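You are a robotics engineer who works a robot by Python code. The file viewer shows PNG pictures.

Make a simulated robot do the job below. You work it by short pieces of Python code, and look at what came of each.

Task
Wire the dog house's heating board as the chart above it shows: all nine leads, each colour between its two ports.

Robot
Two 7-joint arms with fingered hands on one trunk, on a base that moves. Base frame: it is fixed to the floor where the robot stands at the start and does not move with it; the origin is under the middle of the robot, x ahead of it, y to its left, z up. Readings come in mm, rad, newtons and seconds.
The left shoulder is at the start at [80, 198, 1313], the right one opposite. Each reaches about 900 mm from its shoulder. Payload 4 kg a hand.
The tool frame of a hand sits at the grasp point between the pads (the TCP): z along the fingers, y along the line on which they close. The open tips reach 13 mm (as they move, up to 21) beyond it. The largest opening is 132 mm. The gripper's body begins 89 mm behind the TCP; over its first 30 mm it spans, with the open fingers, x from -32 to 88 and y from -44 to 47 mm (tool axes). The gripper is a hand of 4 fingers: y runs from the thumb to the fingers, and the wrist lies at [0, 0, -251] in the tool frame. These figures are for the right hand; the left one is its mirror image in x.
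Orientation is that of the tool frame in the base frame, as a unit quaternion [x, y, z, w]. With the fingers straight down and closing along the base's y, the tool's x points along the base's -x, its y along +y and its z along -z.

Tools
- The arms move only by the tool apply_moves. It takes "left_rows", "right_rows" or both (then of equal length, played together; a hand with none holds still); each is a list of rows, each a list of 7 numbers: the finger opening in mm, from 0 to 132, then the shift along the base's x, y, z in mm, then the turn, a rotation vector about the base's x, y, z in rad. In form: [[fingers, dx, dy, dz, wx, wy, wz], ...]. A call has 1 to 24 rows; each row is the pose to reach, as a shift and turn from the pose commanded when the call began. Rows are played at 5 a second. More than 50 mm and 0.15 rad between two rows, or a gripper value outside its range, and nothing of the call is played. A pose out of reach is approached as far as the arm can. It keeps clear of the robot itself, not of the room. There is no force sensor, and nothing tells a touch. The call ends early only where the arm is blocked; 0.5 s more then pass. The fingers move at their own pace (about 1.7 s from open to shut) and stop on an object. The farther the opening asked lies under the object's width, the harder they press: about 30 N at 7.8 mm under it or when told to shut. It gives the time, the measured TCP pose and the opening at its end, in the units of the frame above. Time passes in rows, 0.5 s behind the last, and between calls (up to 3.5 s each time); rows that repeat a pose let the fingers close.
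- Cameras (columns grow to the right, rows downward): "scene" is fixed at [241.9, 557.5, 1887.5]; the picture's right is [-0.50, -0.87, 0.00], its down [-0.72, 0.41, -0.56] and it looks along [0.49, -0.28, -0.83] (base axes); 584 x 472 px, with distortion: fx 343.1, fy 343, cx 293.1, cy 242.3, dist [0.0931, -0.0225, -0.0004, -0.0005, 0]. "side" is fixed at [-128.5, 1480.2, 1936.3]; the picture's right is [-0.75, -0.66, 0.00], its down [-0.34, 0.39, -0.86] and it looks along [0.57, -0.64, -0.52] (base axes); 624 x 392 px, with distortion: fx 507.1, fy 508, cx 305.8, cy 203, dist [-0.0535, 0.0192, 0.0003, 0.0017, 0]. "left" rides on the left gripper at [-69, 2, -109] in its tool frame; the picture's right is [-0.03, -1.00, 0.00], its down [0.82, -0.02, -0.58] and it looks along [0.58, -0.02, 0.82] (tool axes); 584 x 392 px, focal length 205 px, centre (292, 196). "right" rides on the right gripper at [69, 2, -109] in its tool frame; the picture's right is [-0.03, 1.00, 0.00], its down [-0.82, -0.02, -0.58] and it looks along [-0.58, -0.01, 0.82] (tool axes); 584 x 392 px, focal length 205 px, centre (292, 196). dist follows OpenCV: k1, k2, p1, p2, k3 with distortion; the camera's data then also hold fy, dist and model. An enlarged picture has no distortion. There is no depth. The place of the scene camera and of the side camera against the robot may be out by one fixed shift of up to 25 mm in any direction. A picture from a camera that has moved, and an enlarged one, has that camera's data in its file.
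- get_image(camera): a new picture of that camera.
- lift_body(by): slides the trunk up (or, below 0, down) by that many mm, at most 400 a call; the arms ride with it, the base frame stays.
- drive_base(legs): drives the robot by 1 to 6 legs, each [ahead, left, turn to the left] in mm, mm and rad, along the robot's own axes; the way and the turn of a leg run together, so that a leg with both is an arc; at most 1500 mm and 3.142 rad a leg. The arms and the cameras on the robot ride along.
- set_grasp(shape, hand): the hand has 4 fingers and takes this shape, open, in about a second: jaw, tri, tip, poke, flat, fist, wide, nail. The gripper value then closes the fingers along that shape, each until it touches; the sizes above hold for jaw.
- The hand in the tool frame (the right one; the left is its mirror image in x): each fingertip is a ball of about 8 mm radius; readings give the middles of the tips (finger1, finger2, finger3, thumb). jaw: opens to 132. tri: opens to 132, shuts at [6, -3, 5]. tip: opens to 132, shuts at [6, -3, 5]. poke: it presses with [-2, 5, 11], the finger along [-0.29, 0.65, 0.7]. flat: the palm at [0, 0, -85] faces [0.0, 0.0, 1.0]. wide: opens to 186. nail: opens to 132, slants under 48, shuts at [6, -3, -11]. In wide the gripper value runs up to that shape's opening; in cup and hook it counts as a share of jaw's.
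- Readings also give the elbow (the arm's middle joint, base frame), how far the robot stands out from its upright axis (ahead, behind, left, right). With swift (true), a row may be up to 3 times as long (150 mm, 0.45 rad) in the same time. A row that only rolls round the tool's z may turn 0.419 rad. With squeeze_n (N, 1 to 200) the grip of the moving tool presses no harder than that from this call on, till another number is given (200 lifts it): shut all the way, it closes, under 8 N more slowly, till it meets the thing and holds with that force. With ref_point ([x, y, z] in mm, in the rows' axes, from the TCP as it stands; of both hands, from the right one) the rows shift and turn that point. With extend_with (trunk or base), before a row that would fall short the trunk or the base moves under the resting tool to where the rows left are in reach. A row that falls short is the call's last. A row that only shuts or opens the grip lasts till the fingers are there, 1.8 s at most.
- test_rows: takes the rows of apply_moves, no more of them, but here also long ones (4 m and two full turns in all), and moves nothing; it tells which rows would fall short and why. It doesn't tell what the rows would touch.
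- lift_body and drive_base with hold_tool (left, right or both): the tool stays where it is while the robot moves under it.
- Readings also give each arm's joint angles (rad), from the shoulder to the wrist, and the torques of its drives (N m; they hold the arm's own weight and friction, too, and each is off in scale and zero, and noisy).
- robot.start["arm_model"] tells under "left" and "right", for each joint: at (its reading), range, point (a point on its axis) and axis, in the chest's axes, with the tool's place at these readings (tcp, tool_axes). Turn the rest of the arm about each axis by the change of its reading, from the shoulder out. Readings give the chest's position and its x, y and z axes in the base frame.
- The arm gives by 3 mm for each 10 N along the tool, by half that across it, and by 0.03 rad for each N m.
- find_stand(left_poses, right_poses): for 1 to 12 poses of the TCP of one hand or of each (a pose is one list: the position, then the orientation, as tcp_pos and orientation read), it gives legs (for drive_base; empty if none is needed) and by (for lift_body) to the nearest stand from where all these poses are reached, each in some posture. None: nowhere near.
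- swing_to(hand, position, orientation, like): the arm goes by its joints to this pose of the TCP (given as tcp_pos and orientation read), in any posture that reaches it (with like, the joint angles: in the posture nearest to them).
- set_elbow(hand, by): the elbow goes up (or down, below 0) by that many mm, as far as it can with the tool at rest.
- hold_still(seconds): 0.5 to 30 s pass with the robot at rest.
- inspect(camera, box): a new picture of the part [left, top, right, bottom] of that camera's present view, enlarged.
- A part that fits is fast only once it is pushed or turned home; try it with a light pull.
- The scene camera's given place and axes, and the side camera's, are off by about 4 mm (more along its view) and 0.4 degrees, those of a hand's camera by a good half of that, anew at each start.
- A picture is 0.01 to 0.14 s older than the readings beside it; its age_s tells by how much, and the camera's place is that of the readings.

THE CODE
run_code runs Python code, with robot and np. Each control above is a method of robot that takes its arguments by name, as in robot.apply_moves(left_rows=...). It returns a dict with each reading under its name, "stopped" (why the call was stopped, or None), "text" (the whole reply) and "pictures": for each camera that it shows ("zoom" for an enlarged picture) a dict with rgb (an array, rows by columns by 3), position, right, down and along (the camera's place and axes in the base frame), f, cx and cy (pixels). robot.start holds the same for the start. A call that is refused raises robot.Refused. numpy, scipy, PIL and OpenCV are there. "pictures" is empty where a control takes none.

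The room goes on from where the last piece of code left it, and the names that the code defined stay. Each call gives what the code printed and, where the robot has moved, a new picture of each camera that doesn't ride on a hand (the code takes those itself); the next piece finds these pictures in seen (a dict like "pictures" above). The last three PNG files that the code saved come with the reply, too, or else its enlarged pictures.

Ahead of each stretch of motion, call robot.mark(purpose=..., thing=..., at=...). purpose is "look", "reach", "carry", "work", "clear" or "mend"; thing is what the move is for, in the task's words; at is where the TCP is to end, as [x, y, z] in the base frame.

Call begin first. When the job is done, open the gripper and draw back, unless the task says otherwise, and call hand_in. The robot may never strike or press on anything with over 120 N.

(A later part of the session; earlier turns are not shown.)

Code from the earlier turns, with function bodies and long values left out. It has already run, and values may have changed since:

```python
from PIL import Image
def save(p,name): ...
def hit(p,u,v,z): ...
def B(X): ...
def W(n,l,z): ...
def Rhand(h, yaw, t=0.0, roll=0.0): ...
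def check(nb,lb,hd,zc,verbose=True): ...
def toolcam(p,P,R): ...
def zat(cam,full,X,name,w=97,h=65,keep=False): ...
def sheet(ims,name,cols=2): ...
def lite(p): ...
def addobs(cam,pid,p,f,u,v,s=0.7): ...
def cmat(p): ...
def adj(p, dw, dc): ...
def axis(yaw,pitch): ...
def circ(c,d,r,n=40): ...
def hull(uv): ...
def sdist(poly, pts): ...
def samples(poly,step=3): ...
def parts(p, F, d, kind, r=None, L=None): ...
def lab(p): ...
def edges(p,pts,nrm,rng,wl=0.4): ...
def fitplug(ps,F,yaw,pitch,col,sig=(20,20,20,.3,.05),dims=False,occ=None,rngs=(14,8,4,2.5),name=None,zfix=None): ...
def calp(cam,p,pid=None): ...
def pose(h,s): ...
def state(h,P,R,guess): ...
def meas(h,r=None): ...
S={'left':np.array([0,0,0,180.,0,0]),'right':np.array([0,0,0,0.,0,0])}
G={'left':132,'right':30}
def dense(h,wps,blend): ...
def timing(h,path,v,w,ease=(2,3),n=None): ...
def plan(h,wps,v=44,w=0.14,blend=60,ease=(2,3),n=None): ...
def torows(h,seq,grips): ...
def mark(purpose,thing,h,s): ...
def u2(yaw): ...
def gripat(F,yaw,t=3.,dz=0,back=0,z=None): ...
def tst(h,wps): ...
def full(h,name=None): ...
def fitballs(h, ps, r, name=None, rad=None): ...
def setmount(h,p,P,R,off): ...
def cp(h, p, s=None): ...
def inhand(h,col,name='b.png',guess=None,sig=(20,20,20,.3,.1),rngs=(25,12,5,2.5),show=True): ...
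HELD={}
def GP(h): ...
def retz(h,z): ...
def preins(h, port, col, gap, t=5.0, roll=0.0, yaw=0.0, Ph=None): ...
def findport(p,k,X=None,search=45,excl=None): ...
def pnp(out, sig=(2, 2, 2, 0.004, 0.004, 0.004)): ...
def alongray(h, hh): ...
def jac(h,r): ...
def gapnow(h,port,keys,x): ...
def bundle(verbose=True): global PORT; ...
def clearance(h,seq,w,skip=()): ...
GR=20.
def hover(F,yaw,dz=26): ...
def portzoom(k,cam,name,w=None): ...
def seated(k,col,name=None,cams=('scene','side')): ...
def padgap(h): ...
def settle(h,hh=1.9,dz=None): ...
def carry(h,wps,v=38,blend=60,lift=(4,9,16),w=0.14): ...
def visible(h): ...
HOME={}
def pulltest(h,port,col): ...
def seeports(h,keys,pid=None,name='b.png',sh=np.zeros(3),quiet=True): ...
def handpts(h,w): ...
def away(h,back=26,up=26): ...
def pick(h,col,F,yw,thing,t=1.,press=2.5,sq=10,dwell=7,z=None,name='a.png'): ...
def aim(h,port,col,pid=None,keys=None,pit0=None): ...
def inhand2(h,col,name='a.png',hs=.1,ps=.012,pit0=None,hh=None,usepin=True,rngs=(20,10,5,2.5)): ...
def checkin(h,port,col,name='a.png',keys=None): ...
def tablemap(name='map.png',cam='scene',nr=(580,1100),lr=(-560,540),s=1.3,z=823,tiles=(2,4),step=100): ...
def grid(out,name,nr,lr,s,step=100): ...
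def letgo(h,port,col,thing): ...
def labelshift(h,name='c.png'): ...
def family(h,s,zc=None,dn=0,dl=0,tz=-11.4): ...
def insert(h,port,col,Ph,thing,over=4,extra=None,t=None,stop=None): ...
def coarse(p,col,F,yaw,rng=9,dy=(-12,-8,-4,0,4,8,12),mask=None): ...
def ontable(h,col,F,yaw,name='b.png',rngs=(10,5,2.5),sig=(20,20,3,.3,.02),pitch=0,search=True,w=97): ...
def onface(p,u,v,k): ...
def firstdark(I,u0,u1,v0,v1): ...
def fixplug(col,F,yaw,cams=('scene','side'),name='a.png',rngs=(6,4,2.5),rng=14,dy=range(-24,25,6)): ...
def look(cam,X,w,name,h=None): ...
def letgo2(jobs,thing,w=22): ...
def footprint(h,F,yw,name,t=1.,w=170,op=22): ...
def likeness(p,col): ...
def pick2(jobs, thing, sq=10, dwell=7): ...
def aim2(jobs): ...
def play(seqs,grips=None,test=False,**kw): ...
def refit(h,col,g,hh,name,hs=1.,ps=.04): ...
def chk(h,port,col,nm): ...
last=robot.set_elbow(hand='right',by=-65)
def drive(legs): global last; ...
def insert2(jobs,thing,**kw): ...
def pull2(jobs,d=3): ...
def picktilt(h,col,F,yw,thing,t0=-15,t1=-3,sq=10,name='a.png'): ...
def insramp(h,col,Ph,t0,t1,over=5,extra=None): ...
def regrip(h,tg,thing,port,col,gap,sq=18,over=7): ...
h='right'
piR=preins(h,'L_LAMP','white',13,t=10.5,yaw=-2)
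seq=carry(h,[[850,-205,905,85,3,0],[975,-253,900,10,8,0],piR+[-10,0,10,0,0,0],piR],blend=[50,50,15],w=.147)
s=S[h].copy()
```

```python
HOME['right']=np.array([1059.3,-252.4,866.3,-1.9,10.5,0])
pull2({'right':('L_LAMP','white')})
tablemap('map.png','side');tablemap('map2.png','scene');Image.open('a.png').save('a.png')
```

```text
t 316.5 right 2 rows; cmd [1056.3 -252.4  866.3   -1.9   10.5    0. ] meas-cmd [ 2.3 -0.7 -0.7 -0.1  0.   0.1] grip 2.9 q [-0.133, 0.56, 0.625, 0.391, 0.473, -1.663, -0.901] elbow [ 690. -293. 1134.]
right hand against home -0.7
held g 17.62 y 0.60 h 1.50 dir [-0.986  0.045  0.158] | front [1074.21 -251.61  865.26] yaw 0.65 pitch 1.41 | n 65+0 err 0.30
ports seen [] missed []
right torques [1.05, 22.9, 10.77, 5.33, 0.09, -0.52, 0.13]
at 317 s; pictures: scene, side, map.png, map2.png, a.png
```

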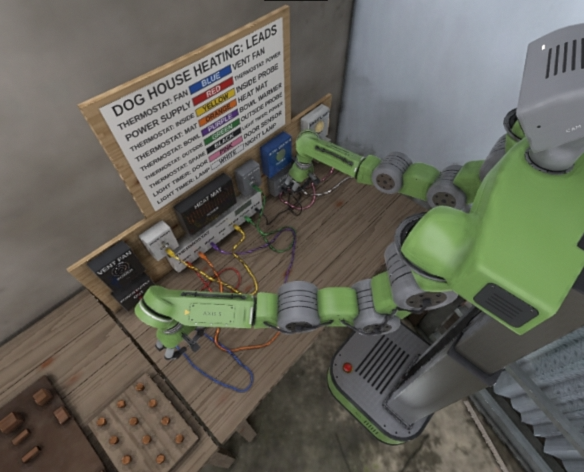

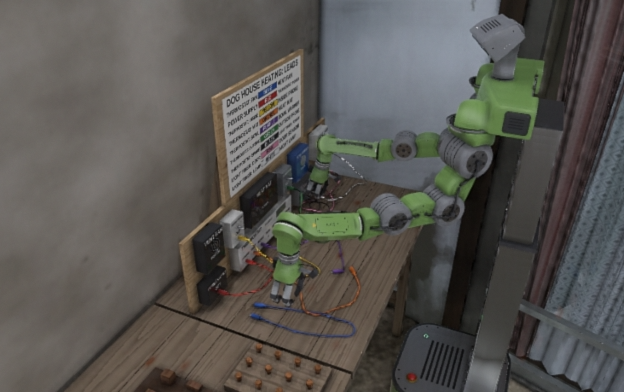

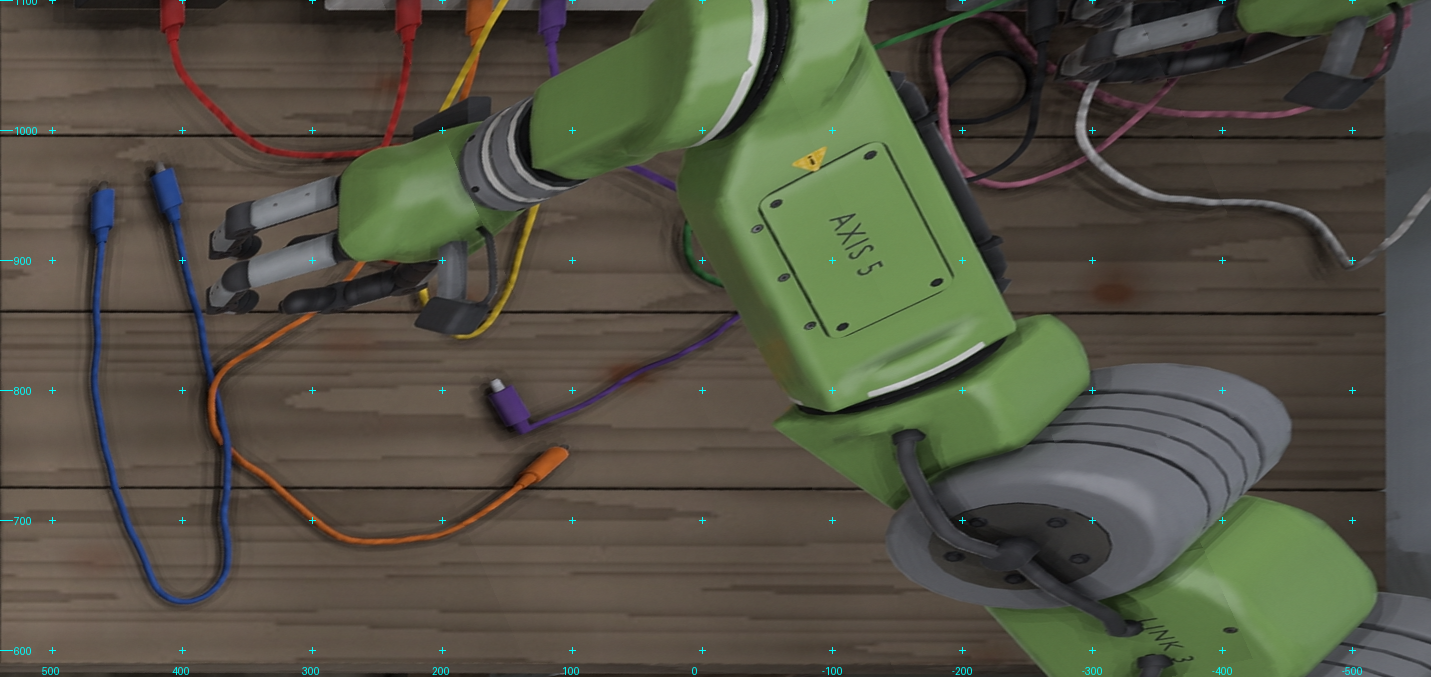

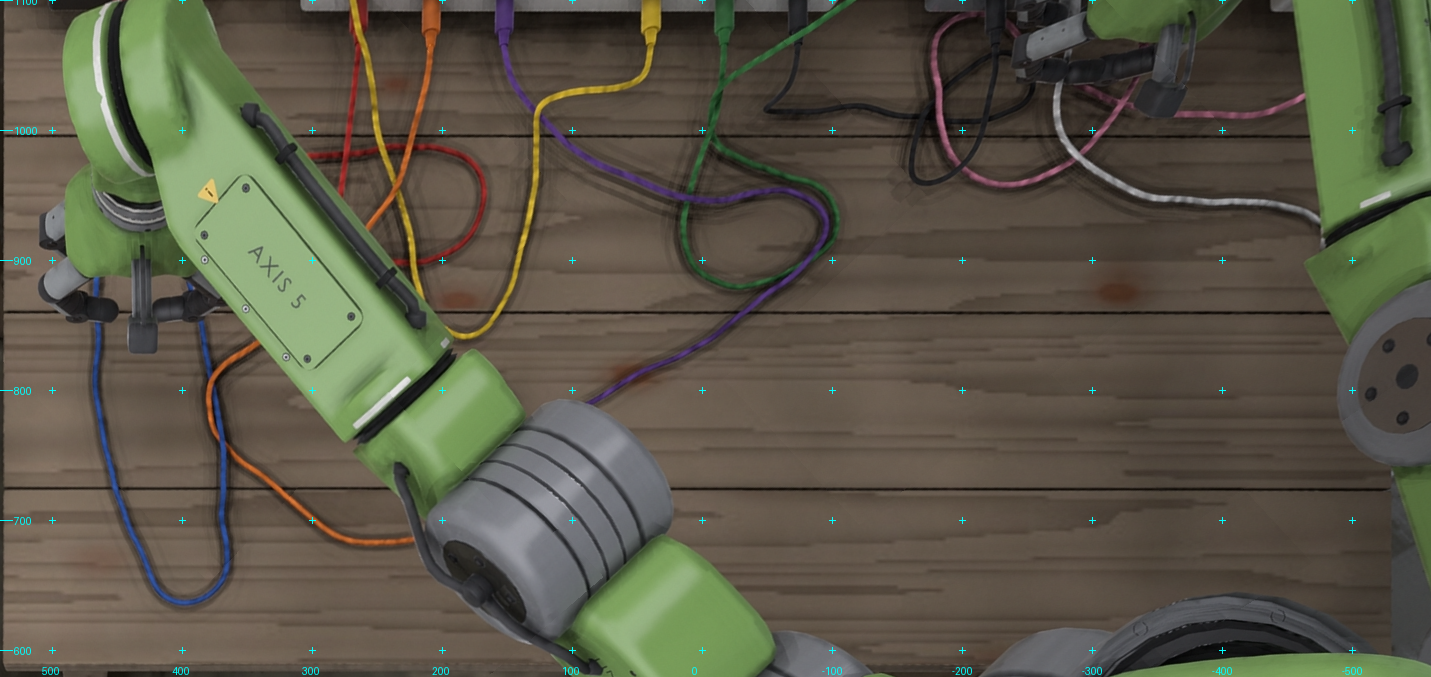

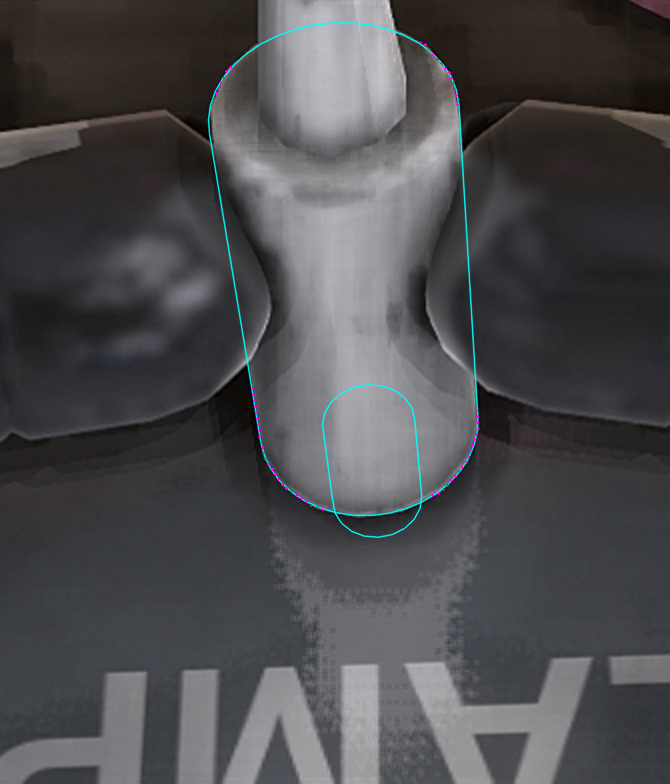

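```python
p=robot.get_image(camera='scene')['pictures']['scene'];pc=calp('scene',p)
for uv in((330,378),(365,420),(400,443),(372,316),(250,432),(218,447)): print(uv,B(hit(pc,*uv,0)).round(0),B(hit(pc,*uv,200)).round(0))
save(robot.inspect(camera='scene',box=[150,290,450,472])['pictures']['zoom'],'c.png');save(robot.inspect(camera='side',box=[260,220,560,392])['pictures']['zoom'],'b.png')
print(B(np.r_[last['robot x, y, heading'][:2],0]))
Fu,yu=fixplug('blue',(968,415),8,cams=('side',),name='a.png',rng=8,dy=range(-12,13,4))
```

```text
(330, 378) [548.  28.   0.] [532.  75. 200.]
(365, 420) [307.  59.   0.] [316. 102. 200.]
(400, 443) [137.  23.   0.] [164.  70. 200.]
(372, 316) [ 585. -397.    0.] [ 565. -305.  200.]
(250, 432) [676. 471.   0.] [646. 470. 200.]
(218, 447) [742. 610.   0.] [705. 595. 200.]
[ 352.004 -129.101    0.   ]
blue front [965.1 419.1 826.3] yaw 15.8 36 0.18
at 317 s; pictures: c.png, b.png, a.png
```

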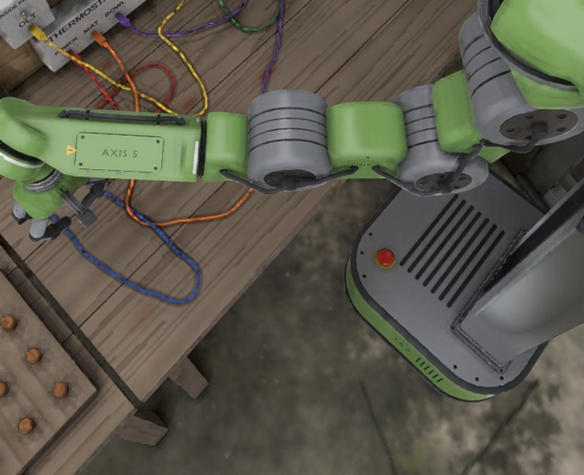

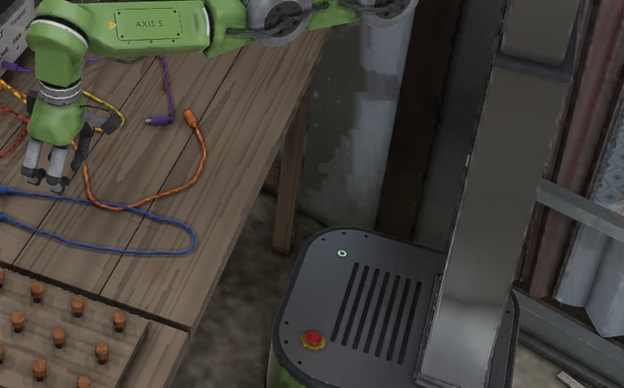

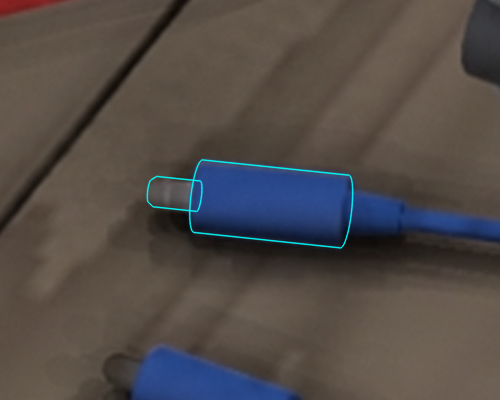

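```python
r=letgo2({'right':('L_LAMP','white')},'white lead',w=19)
pk=np.array([880,-262,935,-15,3,0.]);seqR=plan('right',[away('right',12,44),pk],blend=40)
clearance('right',seqR,19,skip=['L_LAMP']);r=play({'right':seqR},{'right':[19]*3+[22]})
hvL=hover(Fu+[-2,0,0],yu);mark('reach','blue lead','left',hvL)
last=robot.drive_base(legs=[[0,190,0]],hold_tool='left');print(last['stopped'],B(np.r_[last['robot x, y, heading'][:2],0]),last['robot x, y, heading'],last['chest position'])
for h in S: S[h]=meas(h);print(h,S[h].round(1))
r=play({'left':plan('left',[hvL+[-15,0,22,0,0,0],hvL],blend=30)})
Fu,yu=ontable('left','blue',Fu+[-2,0,0],yu,name='b.png');footprint('left',Fu,yu,'a.png')
sheet(seated('L_LAMP','white')+seated('NIGHT','white'),'c.png',4)
```

```text
t 318.1 right 3 rows; cmd [1058.6 -252.4  866.3   -1.9   10.5    0. ] meas-cmd [-0.4 -0.4 -0.2 -0.1 -0.1  0.1] grip 19.7 q [-0.133, 0.572, 0.614, 0.384, 0.471, -1.658, -0.902] elbow [ 692. -291. 1136.]
clear: {'device': (9.8, 'box', 0), 'stub': (35.3, 'link6', 0), 'plug': (12.2, 'finger', 0)}
t 320.0 right 7 rows; cmd [ 880. -262.  935.  -15.    3.    0.] meas-cmd [ 1.1 -1.4  0.2  0.  -0.   0.1] grip 21.6 q [-0.168, -0.307, 1.501, 0.668, 0.81, -2.281, -0.319] elbow [ 551. -307. 1121.]
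None [351.488  58.633   0.   ] [317.9, 161.0, 0.307] [324.0, 162.5, 1309.4]
left [849.9 434.9 930.2  -0.4   2.1   0.1]
right [880.7 -76.5 933.4 -15.    2.8   0.1]
t 325.6 left 5 rows; cmd [943.9 413.6 854.3  15.8   1.    0. ] meas-cmd [-0.1  0.   1.7  0.1 -0.1 -0.3] grip 20.9 q [0.307, 0.194, 1.07, 0.326, 0.621, -1.913, -0.986] elbow [ 627.  314. 1126.]
plug front [964.83 418.86 825.16] yaw,pitch [16.11 -0.47] 153 0.15
at 326 s; pictures: scene, side, b.png, a.png, c.png
```

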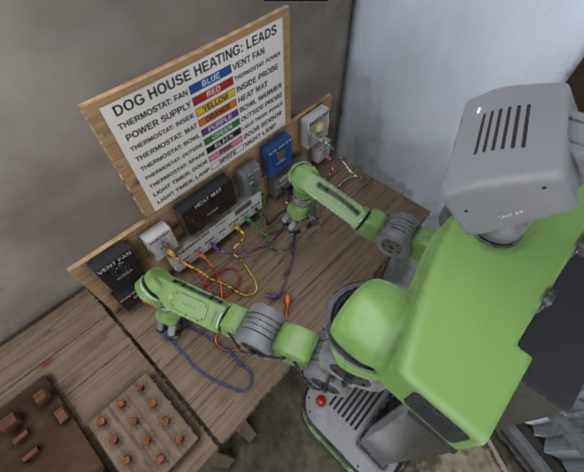

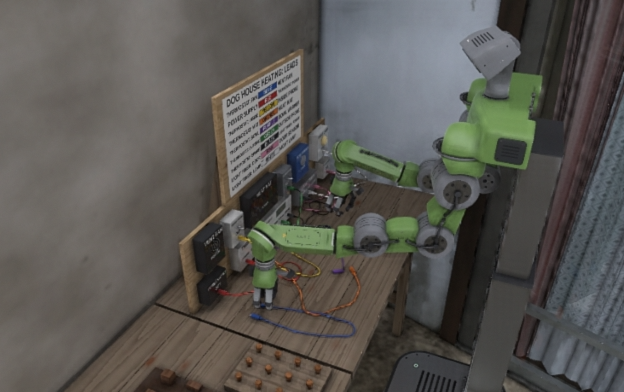

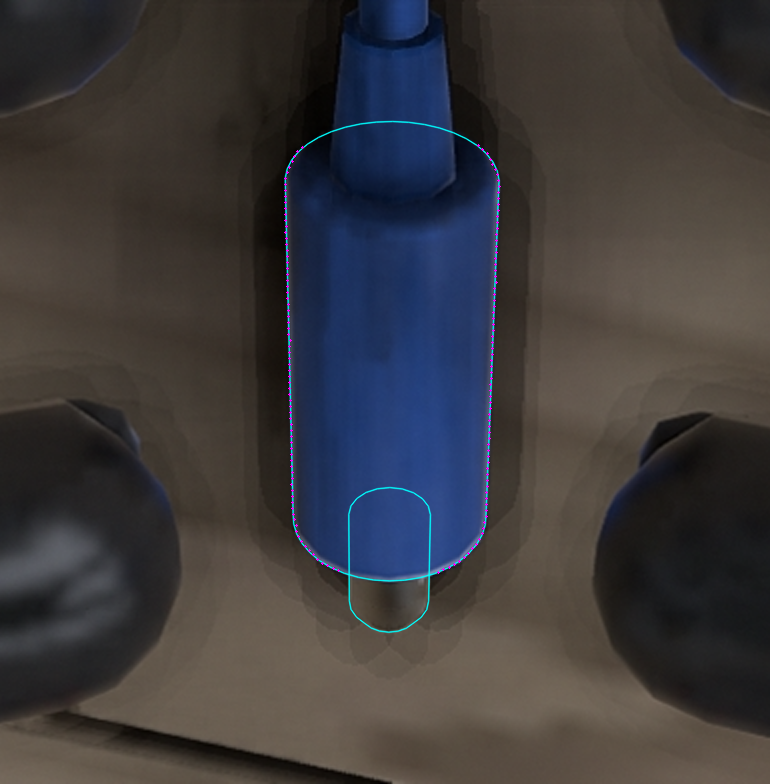

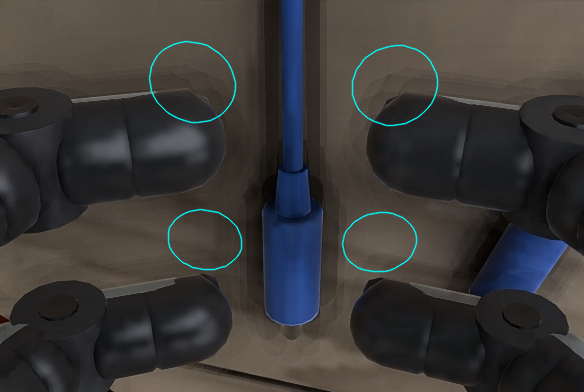

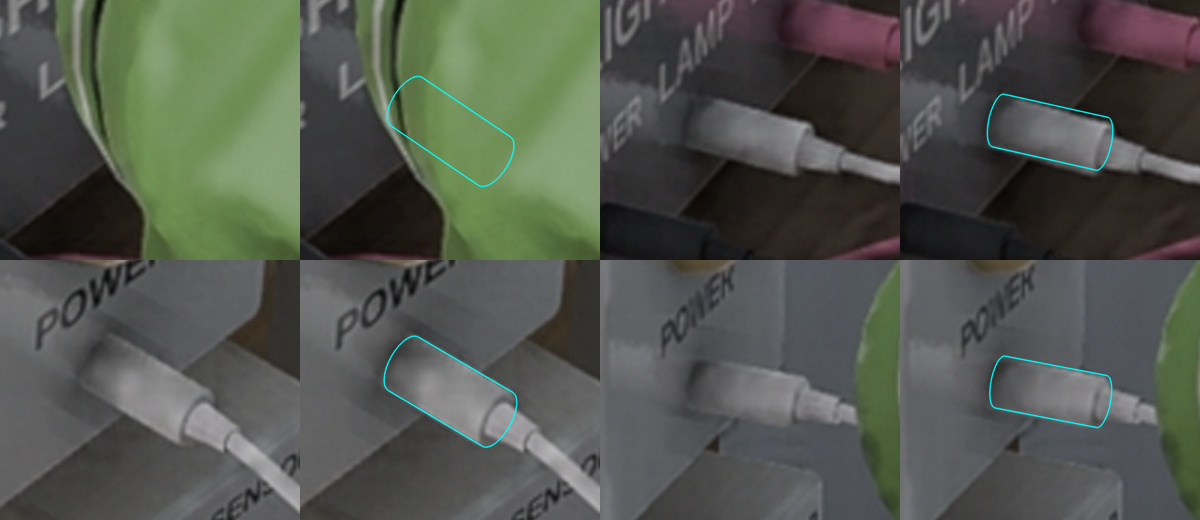

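```python
h='left';G[h]=17
ok=pick2({'left':('blue',Fu,yu,1)},'blue lead');print(ok)
if ok:
    Image.open('a.png').save('b.png')
    piL=preins(h,'T_FAN','blue',13,t=10.5,yaw=.5)
    seq=carry(h,[[905,375,925,10,2,0],[885,225,950,-10,3,0],[955,113,930,-5,7,0],piL+[-14,0,20,0,0,0],piL],blend=[40,50,40,15],v=40);print(len(seq));clearance(h,seq,6)
    mark('carry','blue lead',h,piL);r=play({h:seq});print(padgap(h))
    PH=aim2({'left':('T_FAN','blue','l11')})
    inhand2(h,'blue',None,hs=2,hh=2.5,ps=.05,pit0=HELD[h][1][2],rngs=(5,3,2))
    tablemap('map.png','side');Image.open('c.png').save('c.png');Image.open('a.png').save('a.png')
```

```text
t 328.7 left 12 rows; cmd [945.6 413.3 824.8  16.1   1.    0. ] meas-cmd [ 1.2 -0.7  3.3  0.2 -0.1 -0.3] grip 4.4 q [0.304, 0.237, 0.967, 0.323, 0.578, -1.824, -1.018] elbow [ 634.  317. 1121.]
left [[-18.7, 6.9, -11.9], [18.3, 11.6, -12.9], [18.3, -12.1, -12.1], [-18.4, -7.1, -12.0]] pad gap 23.7
held g 19.25 y 0.25 h 1.89 dir [ 0.999 -0.03   0.026] | front [964.04 418.97 822.74] yaw 17.80 pitch -0.47 | n 79+43 err 0.44
True
17
clear: {'device': (25.4, 'box', 16), 'plug': (6.1, 'finger', 16)}
t 333.3 left 17 rows; cmd [1036.1  109.3  861.8    0.5   10.5    0. ] meas-cmd [-0.3  0.3  3.3  0.3 -0.3  0.1] grip 3.4 q [-0.265, 0.515, 0.74, 0.291, 0.442, -1.642, -0.794] elbow [ 681.  186. 1142.]
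23.4
held g 19.24 y 0.27 h 2.01 dir [ 0.999 -0.028  0.033] | front [1055.51  109.77  862.69] yaw 2.10 pitch 8.63 | n 78+44 err 0.41
ports seen ['T_FAN'] missed []
pnp shift [-0.59  0.   -1.07] turn [-0.     0.001  0.   ] res px [-0.  0.]
port [1076.69  110.17  863.16] layout [1077.35  110.17  864.35]
held g 19.85 y 0.26 h 2.75 dir [ 0.999 -0.028  0.024] | front [1056.21  109.8   862.22] yaw 2.11 pitch 9.11 | n 76+44 err 0.56
at 334 s; pictures: scene, side, map.png, c.png, a.png
```

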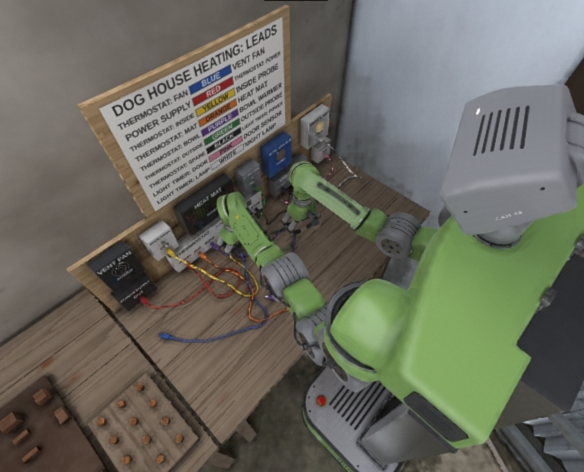

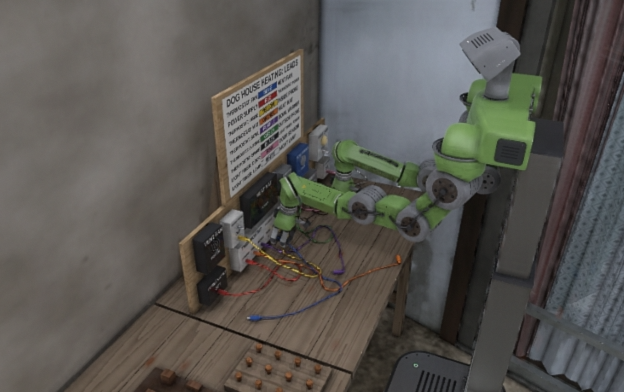

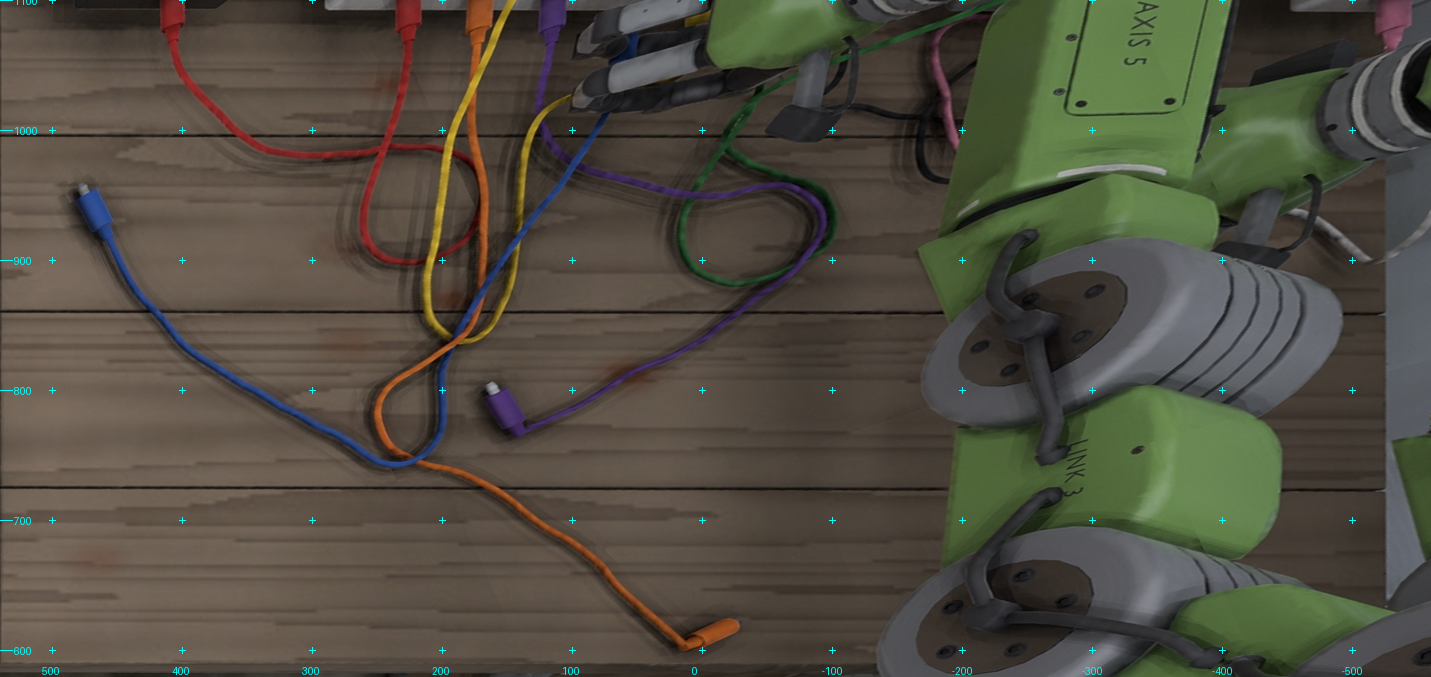

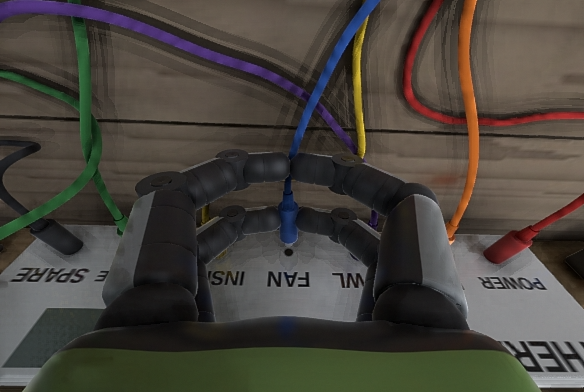

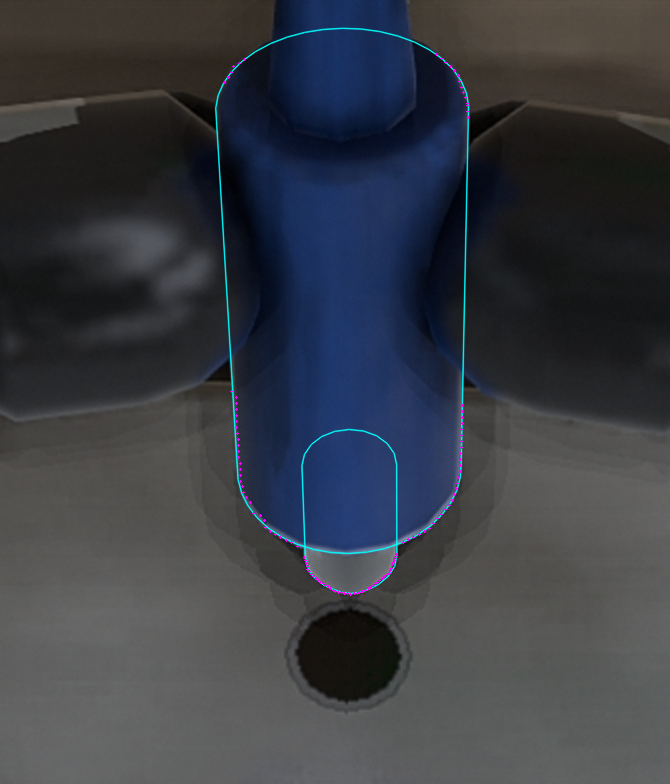

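```python
alongray(h,2.3);PH['left']=W(1077.2,110.2,862.6)
insert2({'left':('T_FAN','blue')},'blue lead',over=5.5)
tablemap('map.png','side',nr=(540,1100))
```

```text
gap 12.7 misalign 9.1 deg first step [ 5.7  1.1 -1.2 -2.1  0.   0. ]
clear: {'device': (4.1, 'box', 0), 'plug': (8.9, 'finger', 0)}
t 335.6 left 8 rows; cmd [1062.9  110.5  867.4   -1.6   10.5    0. ] meas-cmd [-3.4  0.8 -1.1  0.  -0.2 -0.3] grip 3.4 q [-0.244, 0.702, 0.552, 0.243, 0.426, -1.571, -0.881] elbow [ 706.  185. 1158.]
left [1.14, 29.04, 12.88, 8.39, -0.93, 2.3, 0.11] short of home by -2.1 pad 23.8
held g 17.30 y 0.49 h 2.32 dir [ 0.981 -0.021  0.191] | front [1080.63  109.84  864.99] yaw -0.38 pitch -0.53 | n 66+0 err 0.50
ports seen [] missed []
left torques [1.14, 29.04, 12.88, 8.39, -0.93, 2.3, 0.11]
at 336 s; pictures: scene, side, a.png, map.png
```

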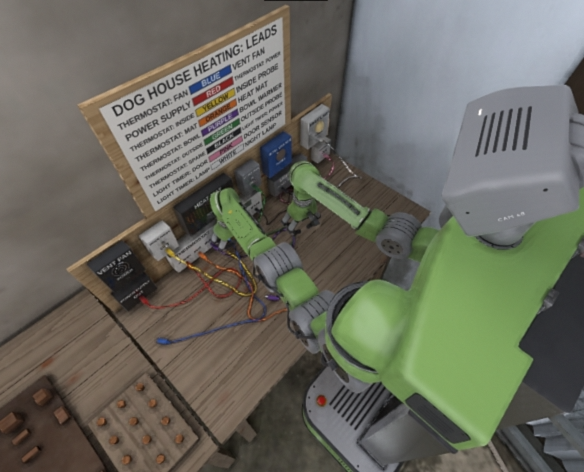

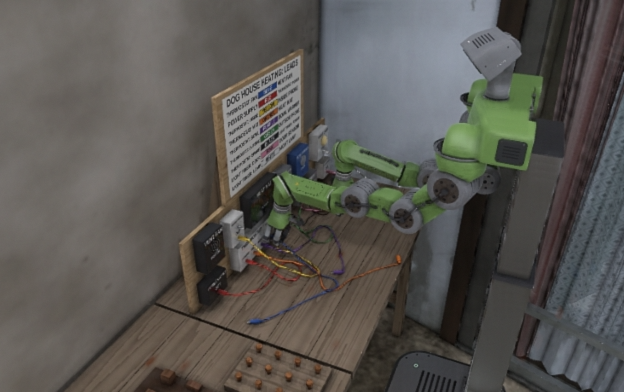

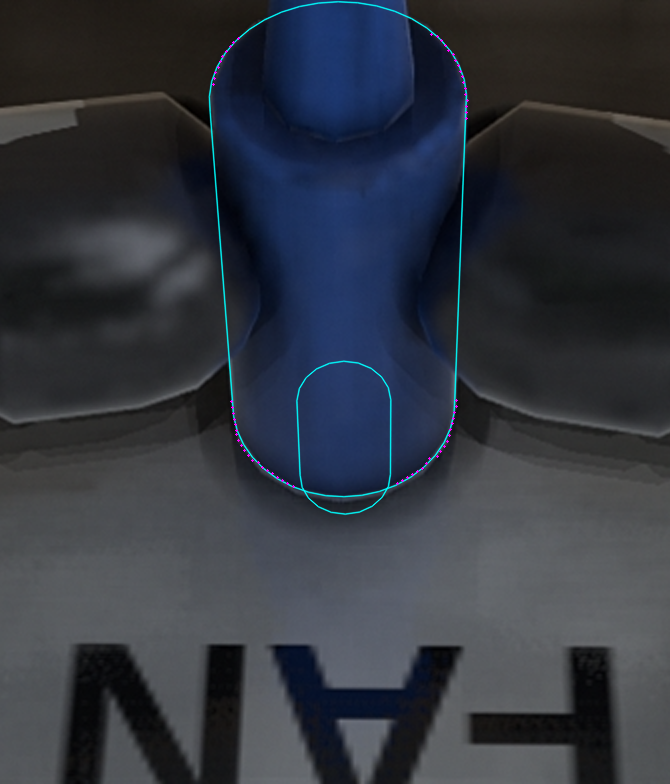

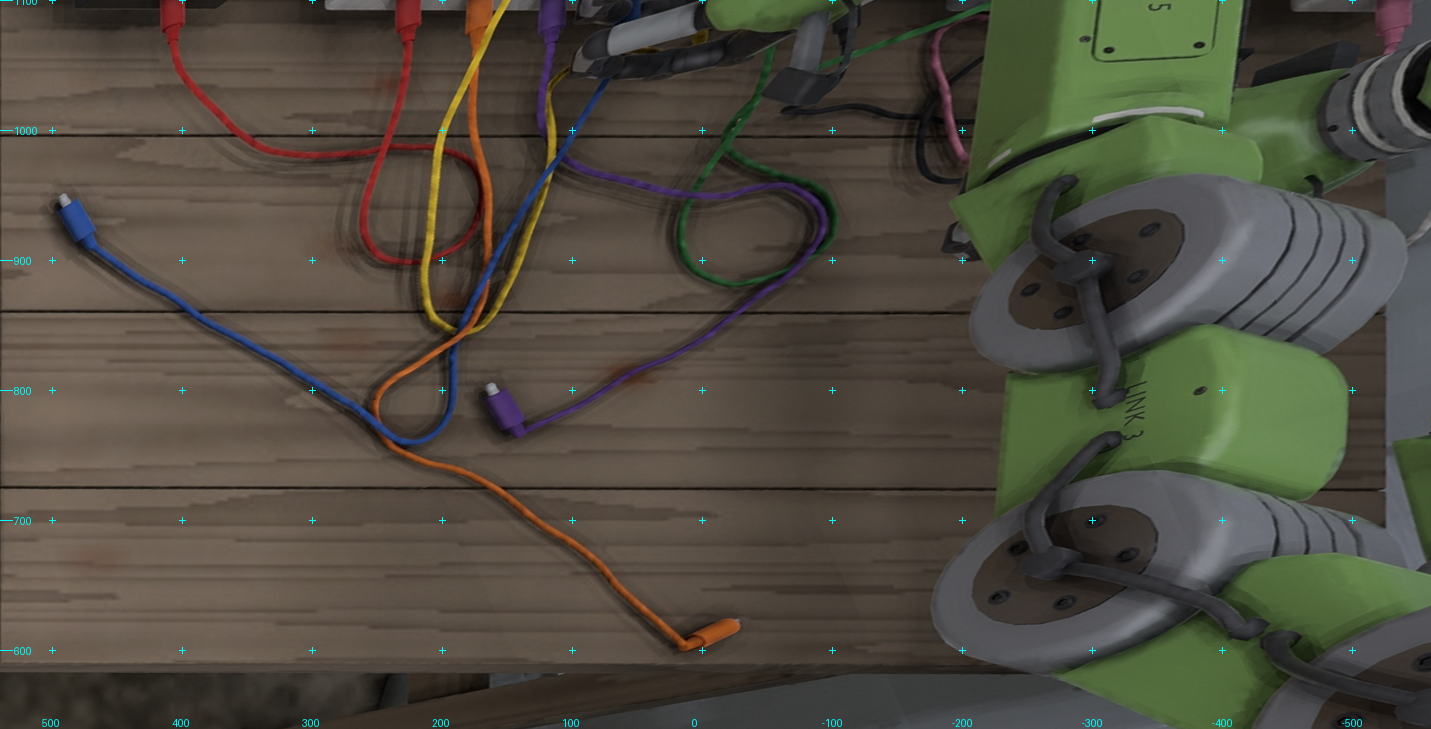

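```python
HOME['left']=HOME['left']+[1.2,0,0,0,0,0]
pull2({'left':('T_FAN','blue')});Image.open('a.png').save('c.png')
Fu,yu=fixplug('blue',(943,488),28,cams=('scene','side'),name='a.png',rng=8,dy=range(-12,13,4))
Fp,yp=fixplug('purple',(800,160),25,cams=('side',),name='b.png',rng=8,dy=range(-12,13,4))
```

```text
t 336.2 left 2 rows; cmd [1055.6  110.5  866.2   -1.6   10.5    0. ] meas-cmd [ 2.6 -0.6  0.4  0.  -0.1 -0.2] grip 3.6 q [-0.246, 0.658, 0.602, 0.253, 0.433, -1.588, -0.873] elbow [ 699.  185. 1153.]
left hand against home -0.4
held g 18.00 y 0.37 h 2.29 dir [ 0.979 -0.024  0.203] | front [1074.03  110.    863.53] yaw -0.23 pitch -1.20 | n 67+0 err 0.47
ports seen [] missed []
left torques [-0.53, 22.26, 9.74, 5.2, 0.05, -0.34, 0.05]
views differ by [-0.8  0.4  0. ]
blue front [940.  491.9 826.3] yaw 30.9 79 0.2
purple front [795.3 163.4 826.3] yaw 31.8 34 0.43
at 336 s; pictures: scene, side, c.png, a.png, b.png
```

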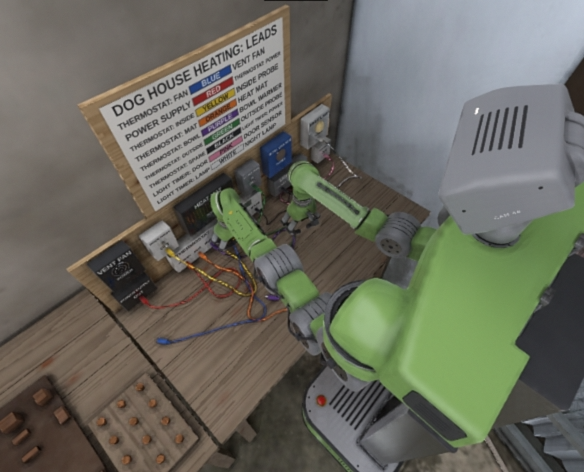

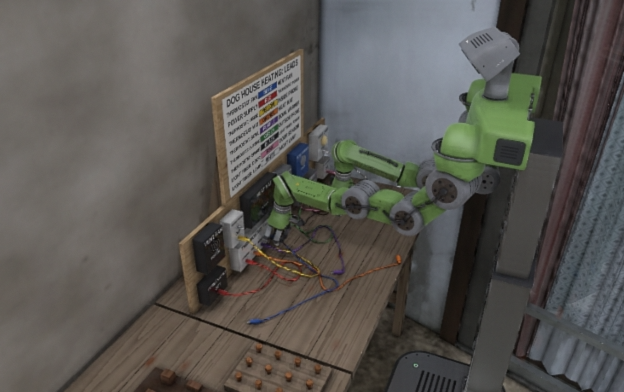

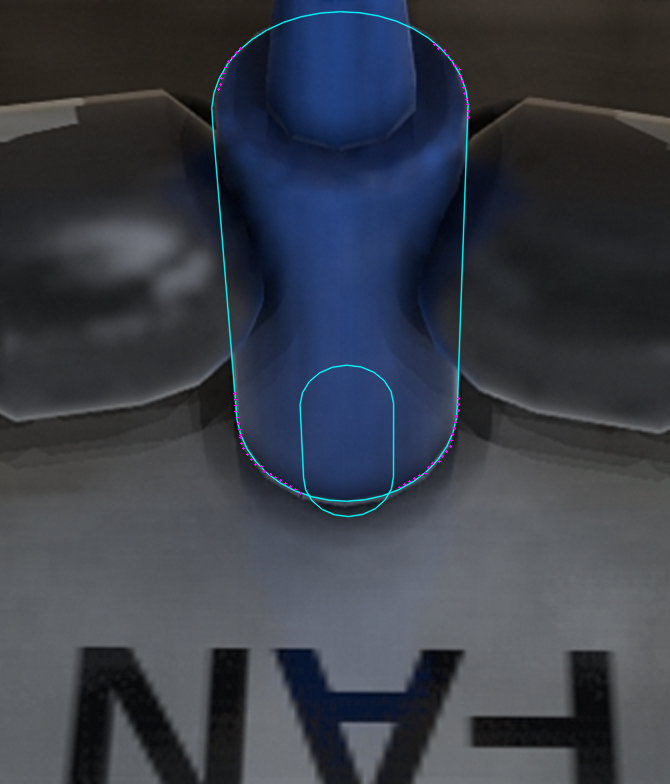

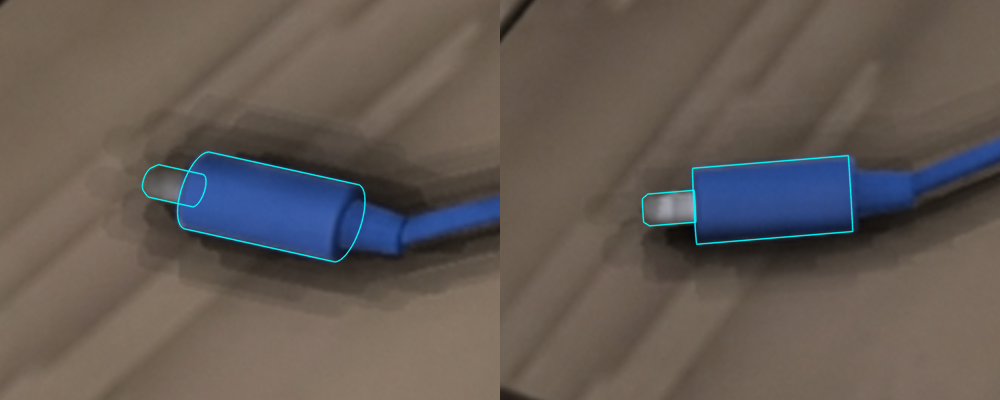

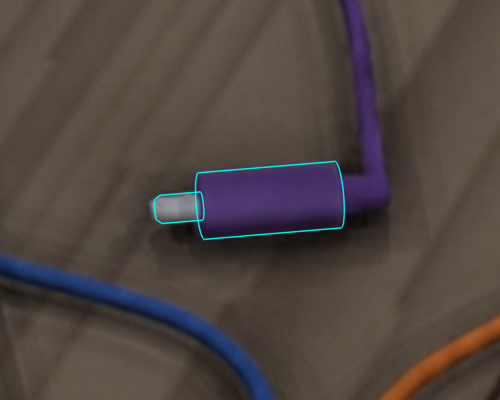

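```python
r=letgo2({'left':('T_FAN','blue')},'blue lead',w=19)
hvL=hover(Fu+[-1,0,0],yu);hvR=hover(Fp+[-1,0,0],yp)
seqL=plan('left',[away('left',12,46),[945,130,950,3,5,0],[895,330,955,15,2,0],hvL+[-5,-15,35,-2,0,0],hvL],blend=45)
seqR=plan('right',[[860,-50,935,-8,2,0],hvR+[5,-35,50,-5,0,0],hvR],blend=40,n=len(seqL)+2,ease=(9,3))
clearance('left',seqL,19,skip=['T_FAN']);print(len(seqL),len(seqR),seqR[::3].round(0),seqL[::3].round(0))
r=play({'left':seqL,'right':seqR},test=True)
if 'every row' in r['text']:
    mark('reach','blue lead and purple lead','left',hvL)
    r=play({'left':seqL,'right':seqR},{'left':[19]*4+[22]})
    Fu,yu=ontable('left','blue',Fu,yu,name='a.png');footprint('left',Fu,yu,'f1.png')
    Fp,yp=ontable('right','purple',Fp,yp,name='b.png');footprint('right',Fp,yp,'f2.png')
    sheet([np.array(Image.open(n)) for n in('a.png','b.png')],'a.png',2);sheet([np.array(Image.open(n)) for n in('f1.png','f2.png')],'b.png',2)
    sheet(seated('T_FAN','blue')+seated('T_BOWL','purple'),'c.png',4)
```

```text
t 337.3 left 3 rows; cmd [1057.9  110.5  866.2   -1.6   10.5    0. ] meas-cmd [-0.  -0.4  0.4  0.  -0.1 -0.3] grip 19.8 q [-0.246, 0.67, 0.59, 0.25, 0.433, -1.585, -0.876] elbow [ 701.  187. 1157.]
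clear: {'device': (10.9, 'box', 0), 'plug': (12.9, 'finger', 0)}
14 16 [[879. -75. 933. -15.   3.   0.]
 [867. -57. 934. -10.   2.   0.]
 [844. -14. 928.  -1.   2.   0.]
 [813.  52. 916.  13.   1.   0.]
 [783. 122. 892.  27.   1.   0.]
 [777. 153. 854.  32.   1.   0.]] [[1051.  111.  882.   -2.   10.    0.]
 [ 953.  138.  946.    3.    5.    0.]
 [ 912.  262.  953.   11.    3.    0.]
 [ 904.  388.  927.   21.    2.    0.]
 [ 920.  477.  865.   30.    1.    0.]]
16 rows; every row is in reach
left fingertips at the last pose, as now bent (base frame): [[726.0, 695.0, 853.0], [749.0, 723.0, 855.0], [722.0, 747.0, 855.0], [698.0, 720.0, 853.0]]
right fingertips at the last pose, as now bent (base frame): [[659.0, 363.0, 853.0], [683.0, 391.0, 853.0], [712.0, 366.0, 854.0], [687.0, 338.0, 853.0]]
t 342.0 left 16 rows; cmd [921.8 481.7 854.3  30.9   1.    0. ] meas-cmd [-1.7  1.1  0.4  0.   0.   0. ] grip 21.6 q [0.433, 0.215, 1.077, 0.288, 0.606, -1.894, -0.857] elbow [ 622.  341. 1130.]
t 342.0 right 16 rows; cmd [777.3 152.9 854.3  31.8   1.    0. ] meas-cmd [1.4 0.2 0.1 0.  0.  0.3] grip 21.6 q [-0.714, -0.251, 1.276, 0.695, 0.717, -2.1, -0.695] elbow [ 525.  -63. 1089.]
plug front [940.65 491.03 826.07] yaw,pitch [30.67 -0.75] 156 0.14
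plug front [793.84 164.42 825.78] yaw,pitch [31.51 -0.42] 154 0.16
at 342 s; pictures: scene, side, a.png, b.png, c.png
```

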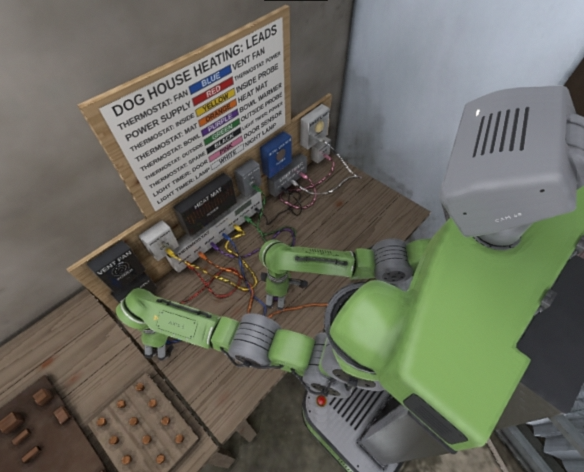

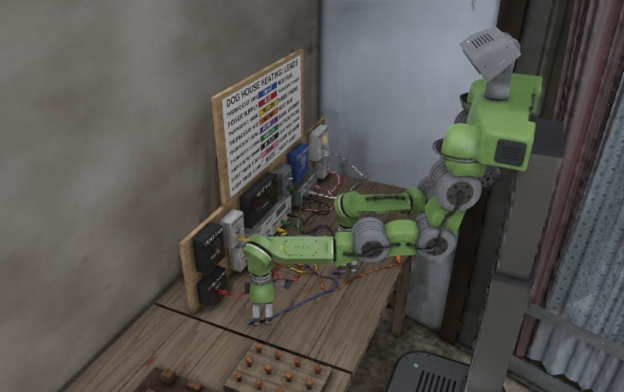

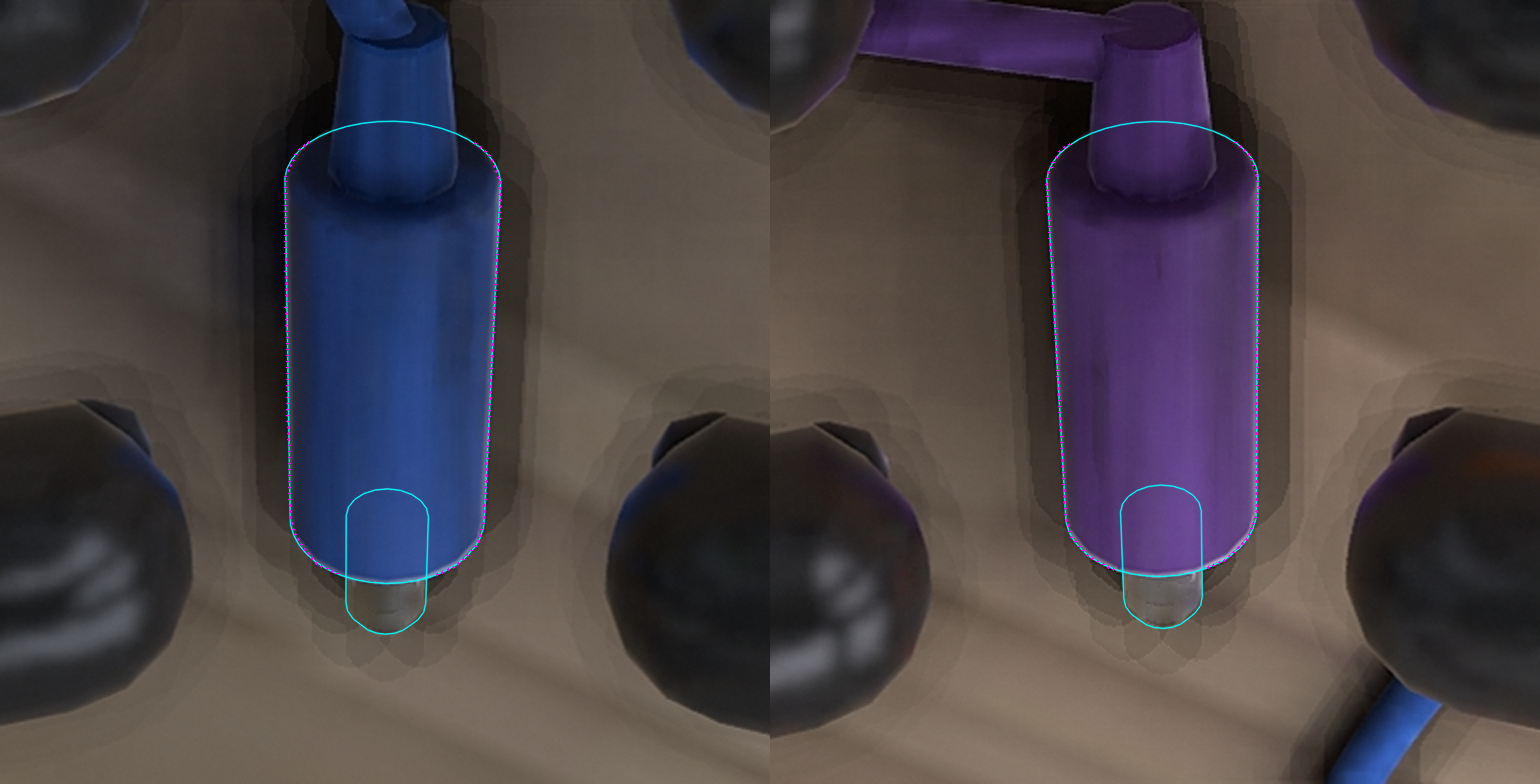

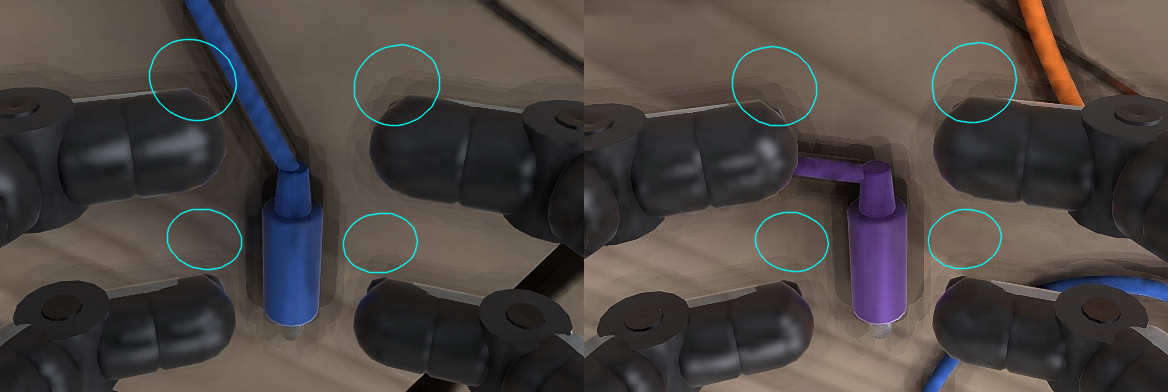

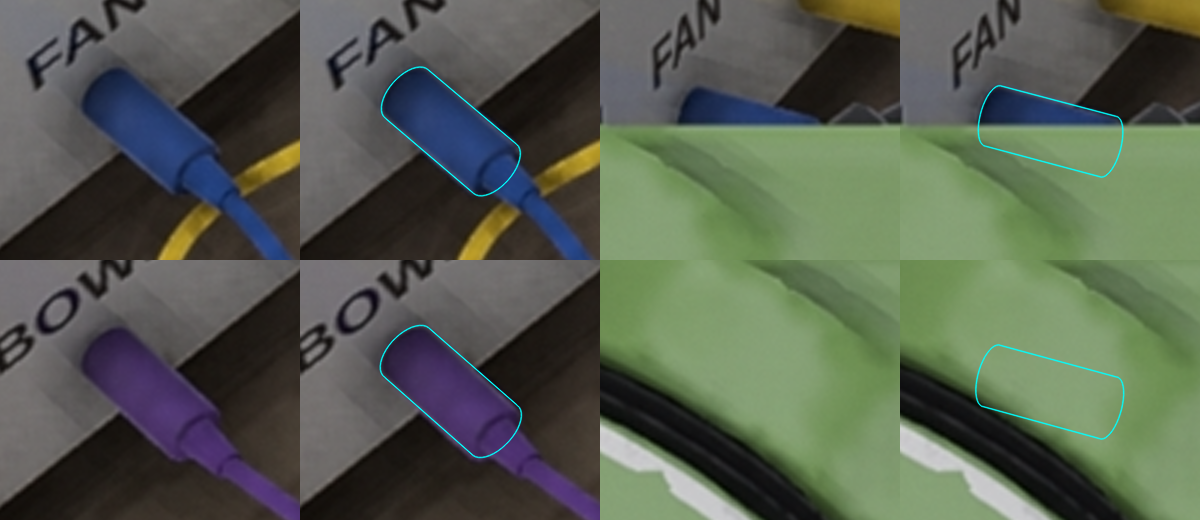

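```python
G['left']=27
gu=gripat(Fu,yu);Fu2=Fu.copy();Fu2[:2]=gu[:2]+GR*u2(yu-3)[:2]
ok=pick2({'left':('blue',Fu2,yu-3,1),'right':('purple',Fp,yp,1)},'blue lead and purple lead');print(ok)
for t in(3,6,9,10.5):
    print(t);clearance('left',[preins('left','VENT','blue',-10,t=t)],20);clearance('right',[preins('right','BOWLW','purple',-10,t=t)],20)
```

```text
t 344.9 left 11 rows; cmd [923.4 480.8 825.7  27.7   1.    0. ] meas-cmd [-0.4  0.5  3.6 -0.   0.1 -0.1] grip 4.3 q [0.431, 0.251, 0.977, 0.295, 0.569, -1.819, -0.948] elbow [ 628.  342. 1120.]
t 344.9 right 11 rows; cmd [776.8 154.  825.4  31.5   1.    0. ] meas-cmd [ 1.7 -0.2  3.2  0.3  0.   0.3] grip 3.4 q [-0.717, -0.223, 1.196, 0.689, 0.668, -2.012, -0.742] elbow [ 524.  -59. 1078.]
left [[-17.9, 6.0, -11.1], [18.0, 12.0, -11.6], [17.8, -12.7, -11.7], [-17.8, -8.2, -11.0]] pad gap 24.7
held g 18.44 y 0.44 h 1.73 dir [ 1.    -0.001  0.016] | front [940.   489.03 823.99] yaw 27.72 pitch 0.08 | n 87+43 err 0.26
right [[17.6, 4.3, -11.8], [-18.0, 11.5, -11.8], [-18.1, -12.0, -11.0], [19.5, -7.3, -11.6]] pad gap 23.5
held g 20.52 y 0.39 h 1.64 dir [-1.    -0.005  0.03 ] | front [794.15 164.95 823.52] yaw 31.24 pitch -0.72 | n 74+44 err 0.48
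True
3
clear: {'device': (-7.0, 'box', 0), 'board': (30.0, 'box', 0)}
clear: {'device': (-7.0, 'box', 0), 'board': (32.7, 'box', 0), 'stub': (12.2, 'palm', 0)}
6
clear: {'device': (-6.7, 'box', 0), 'board': (35.3, 'box', 0)}
clear: {'device': (-4.0, 'box', 0), 'board': (38.0, 'box', 0), 'stub': (14.3, 'palm', 0)}
9
clear: {'device': (-1.4, 'box', 0)}
clear: {'device': (1.3, 'box', 0), 'stub': (16.9, 'palm', 0)}
10.5
clear: {'device': (1.2, 'box', 0)}
clear: {'device': (4.0, 'box', 0), 'stub': (18.4, 'palm', 0)}
at 345 s; pictures: scene, side, a.png, b.png
```

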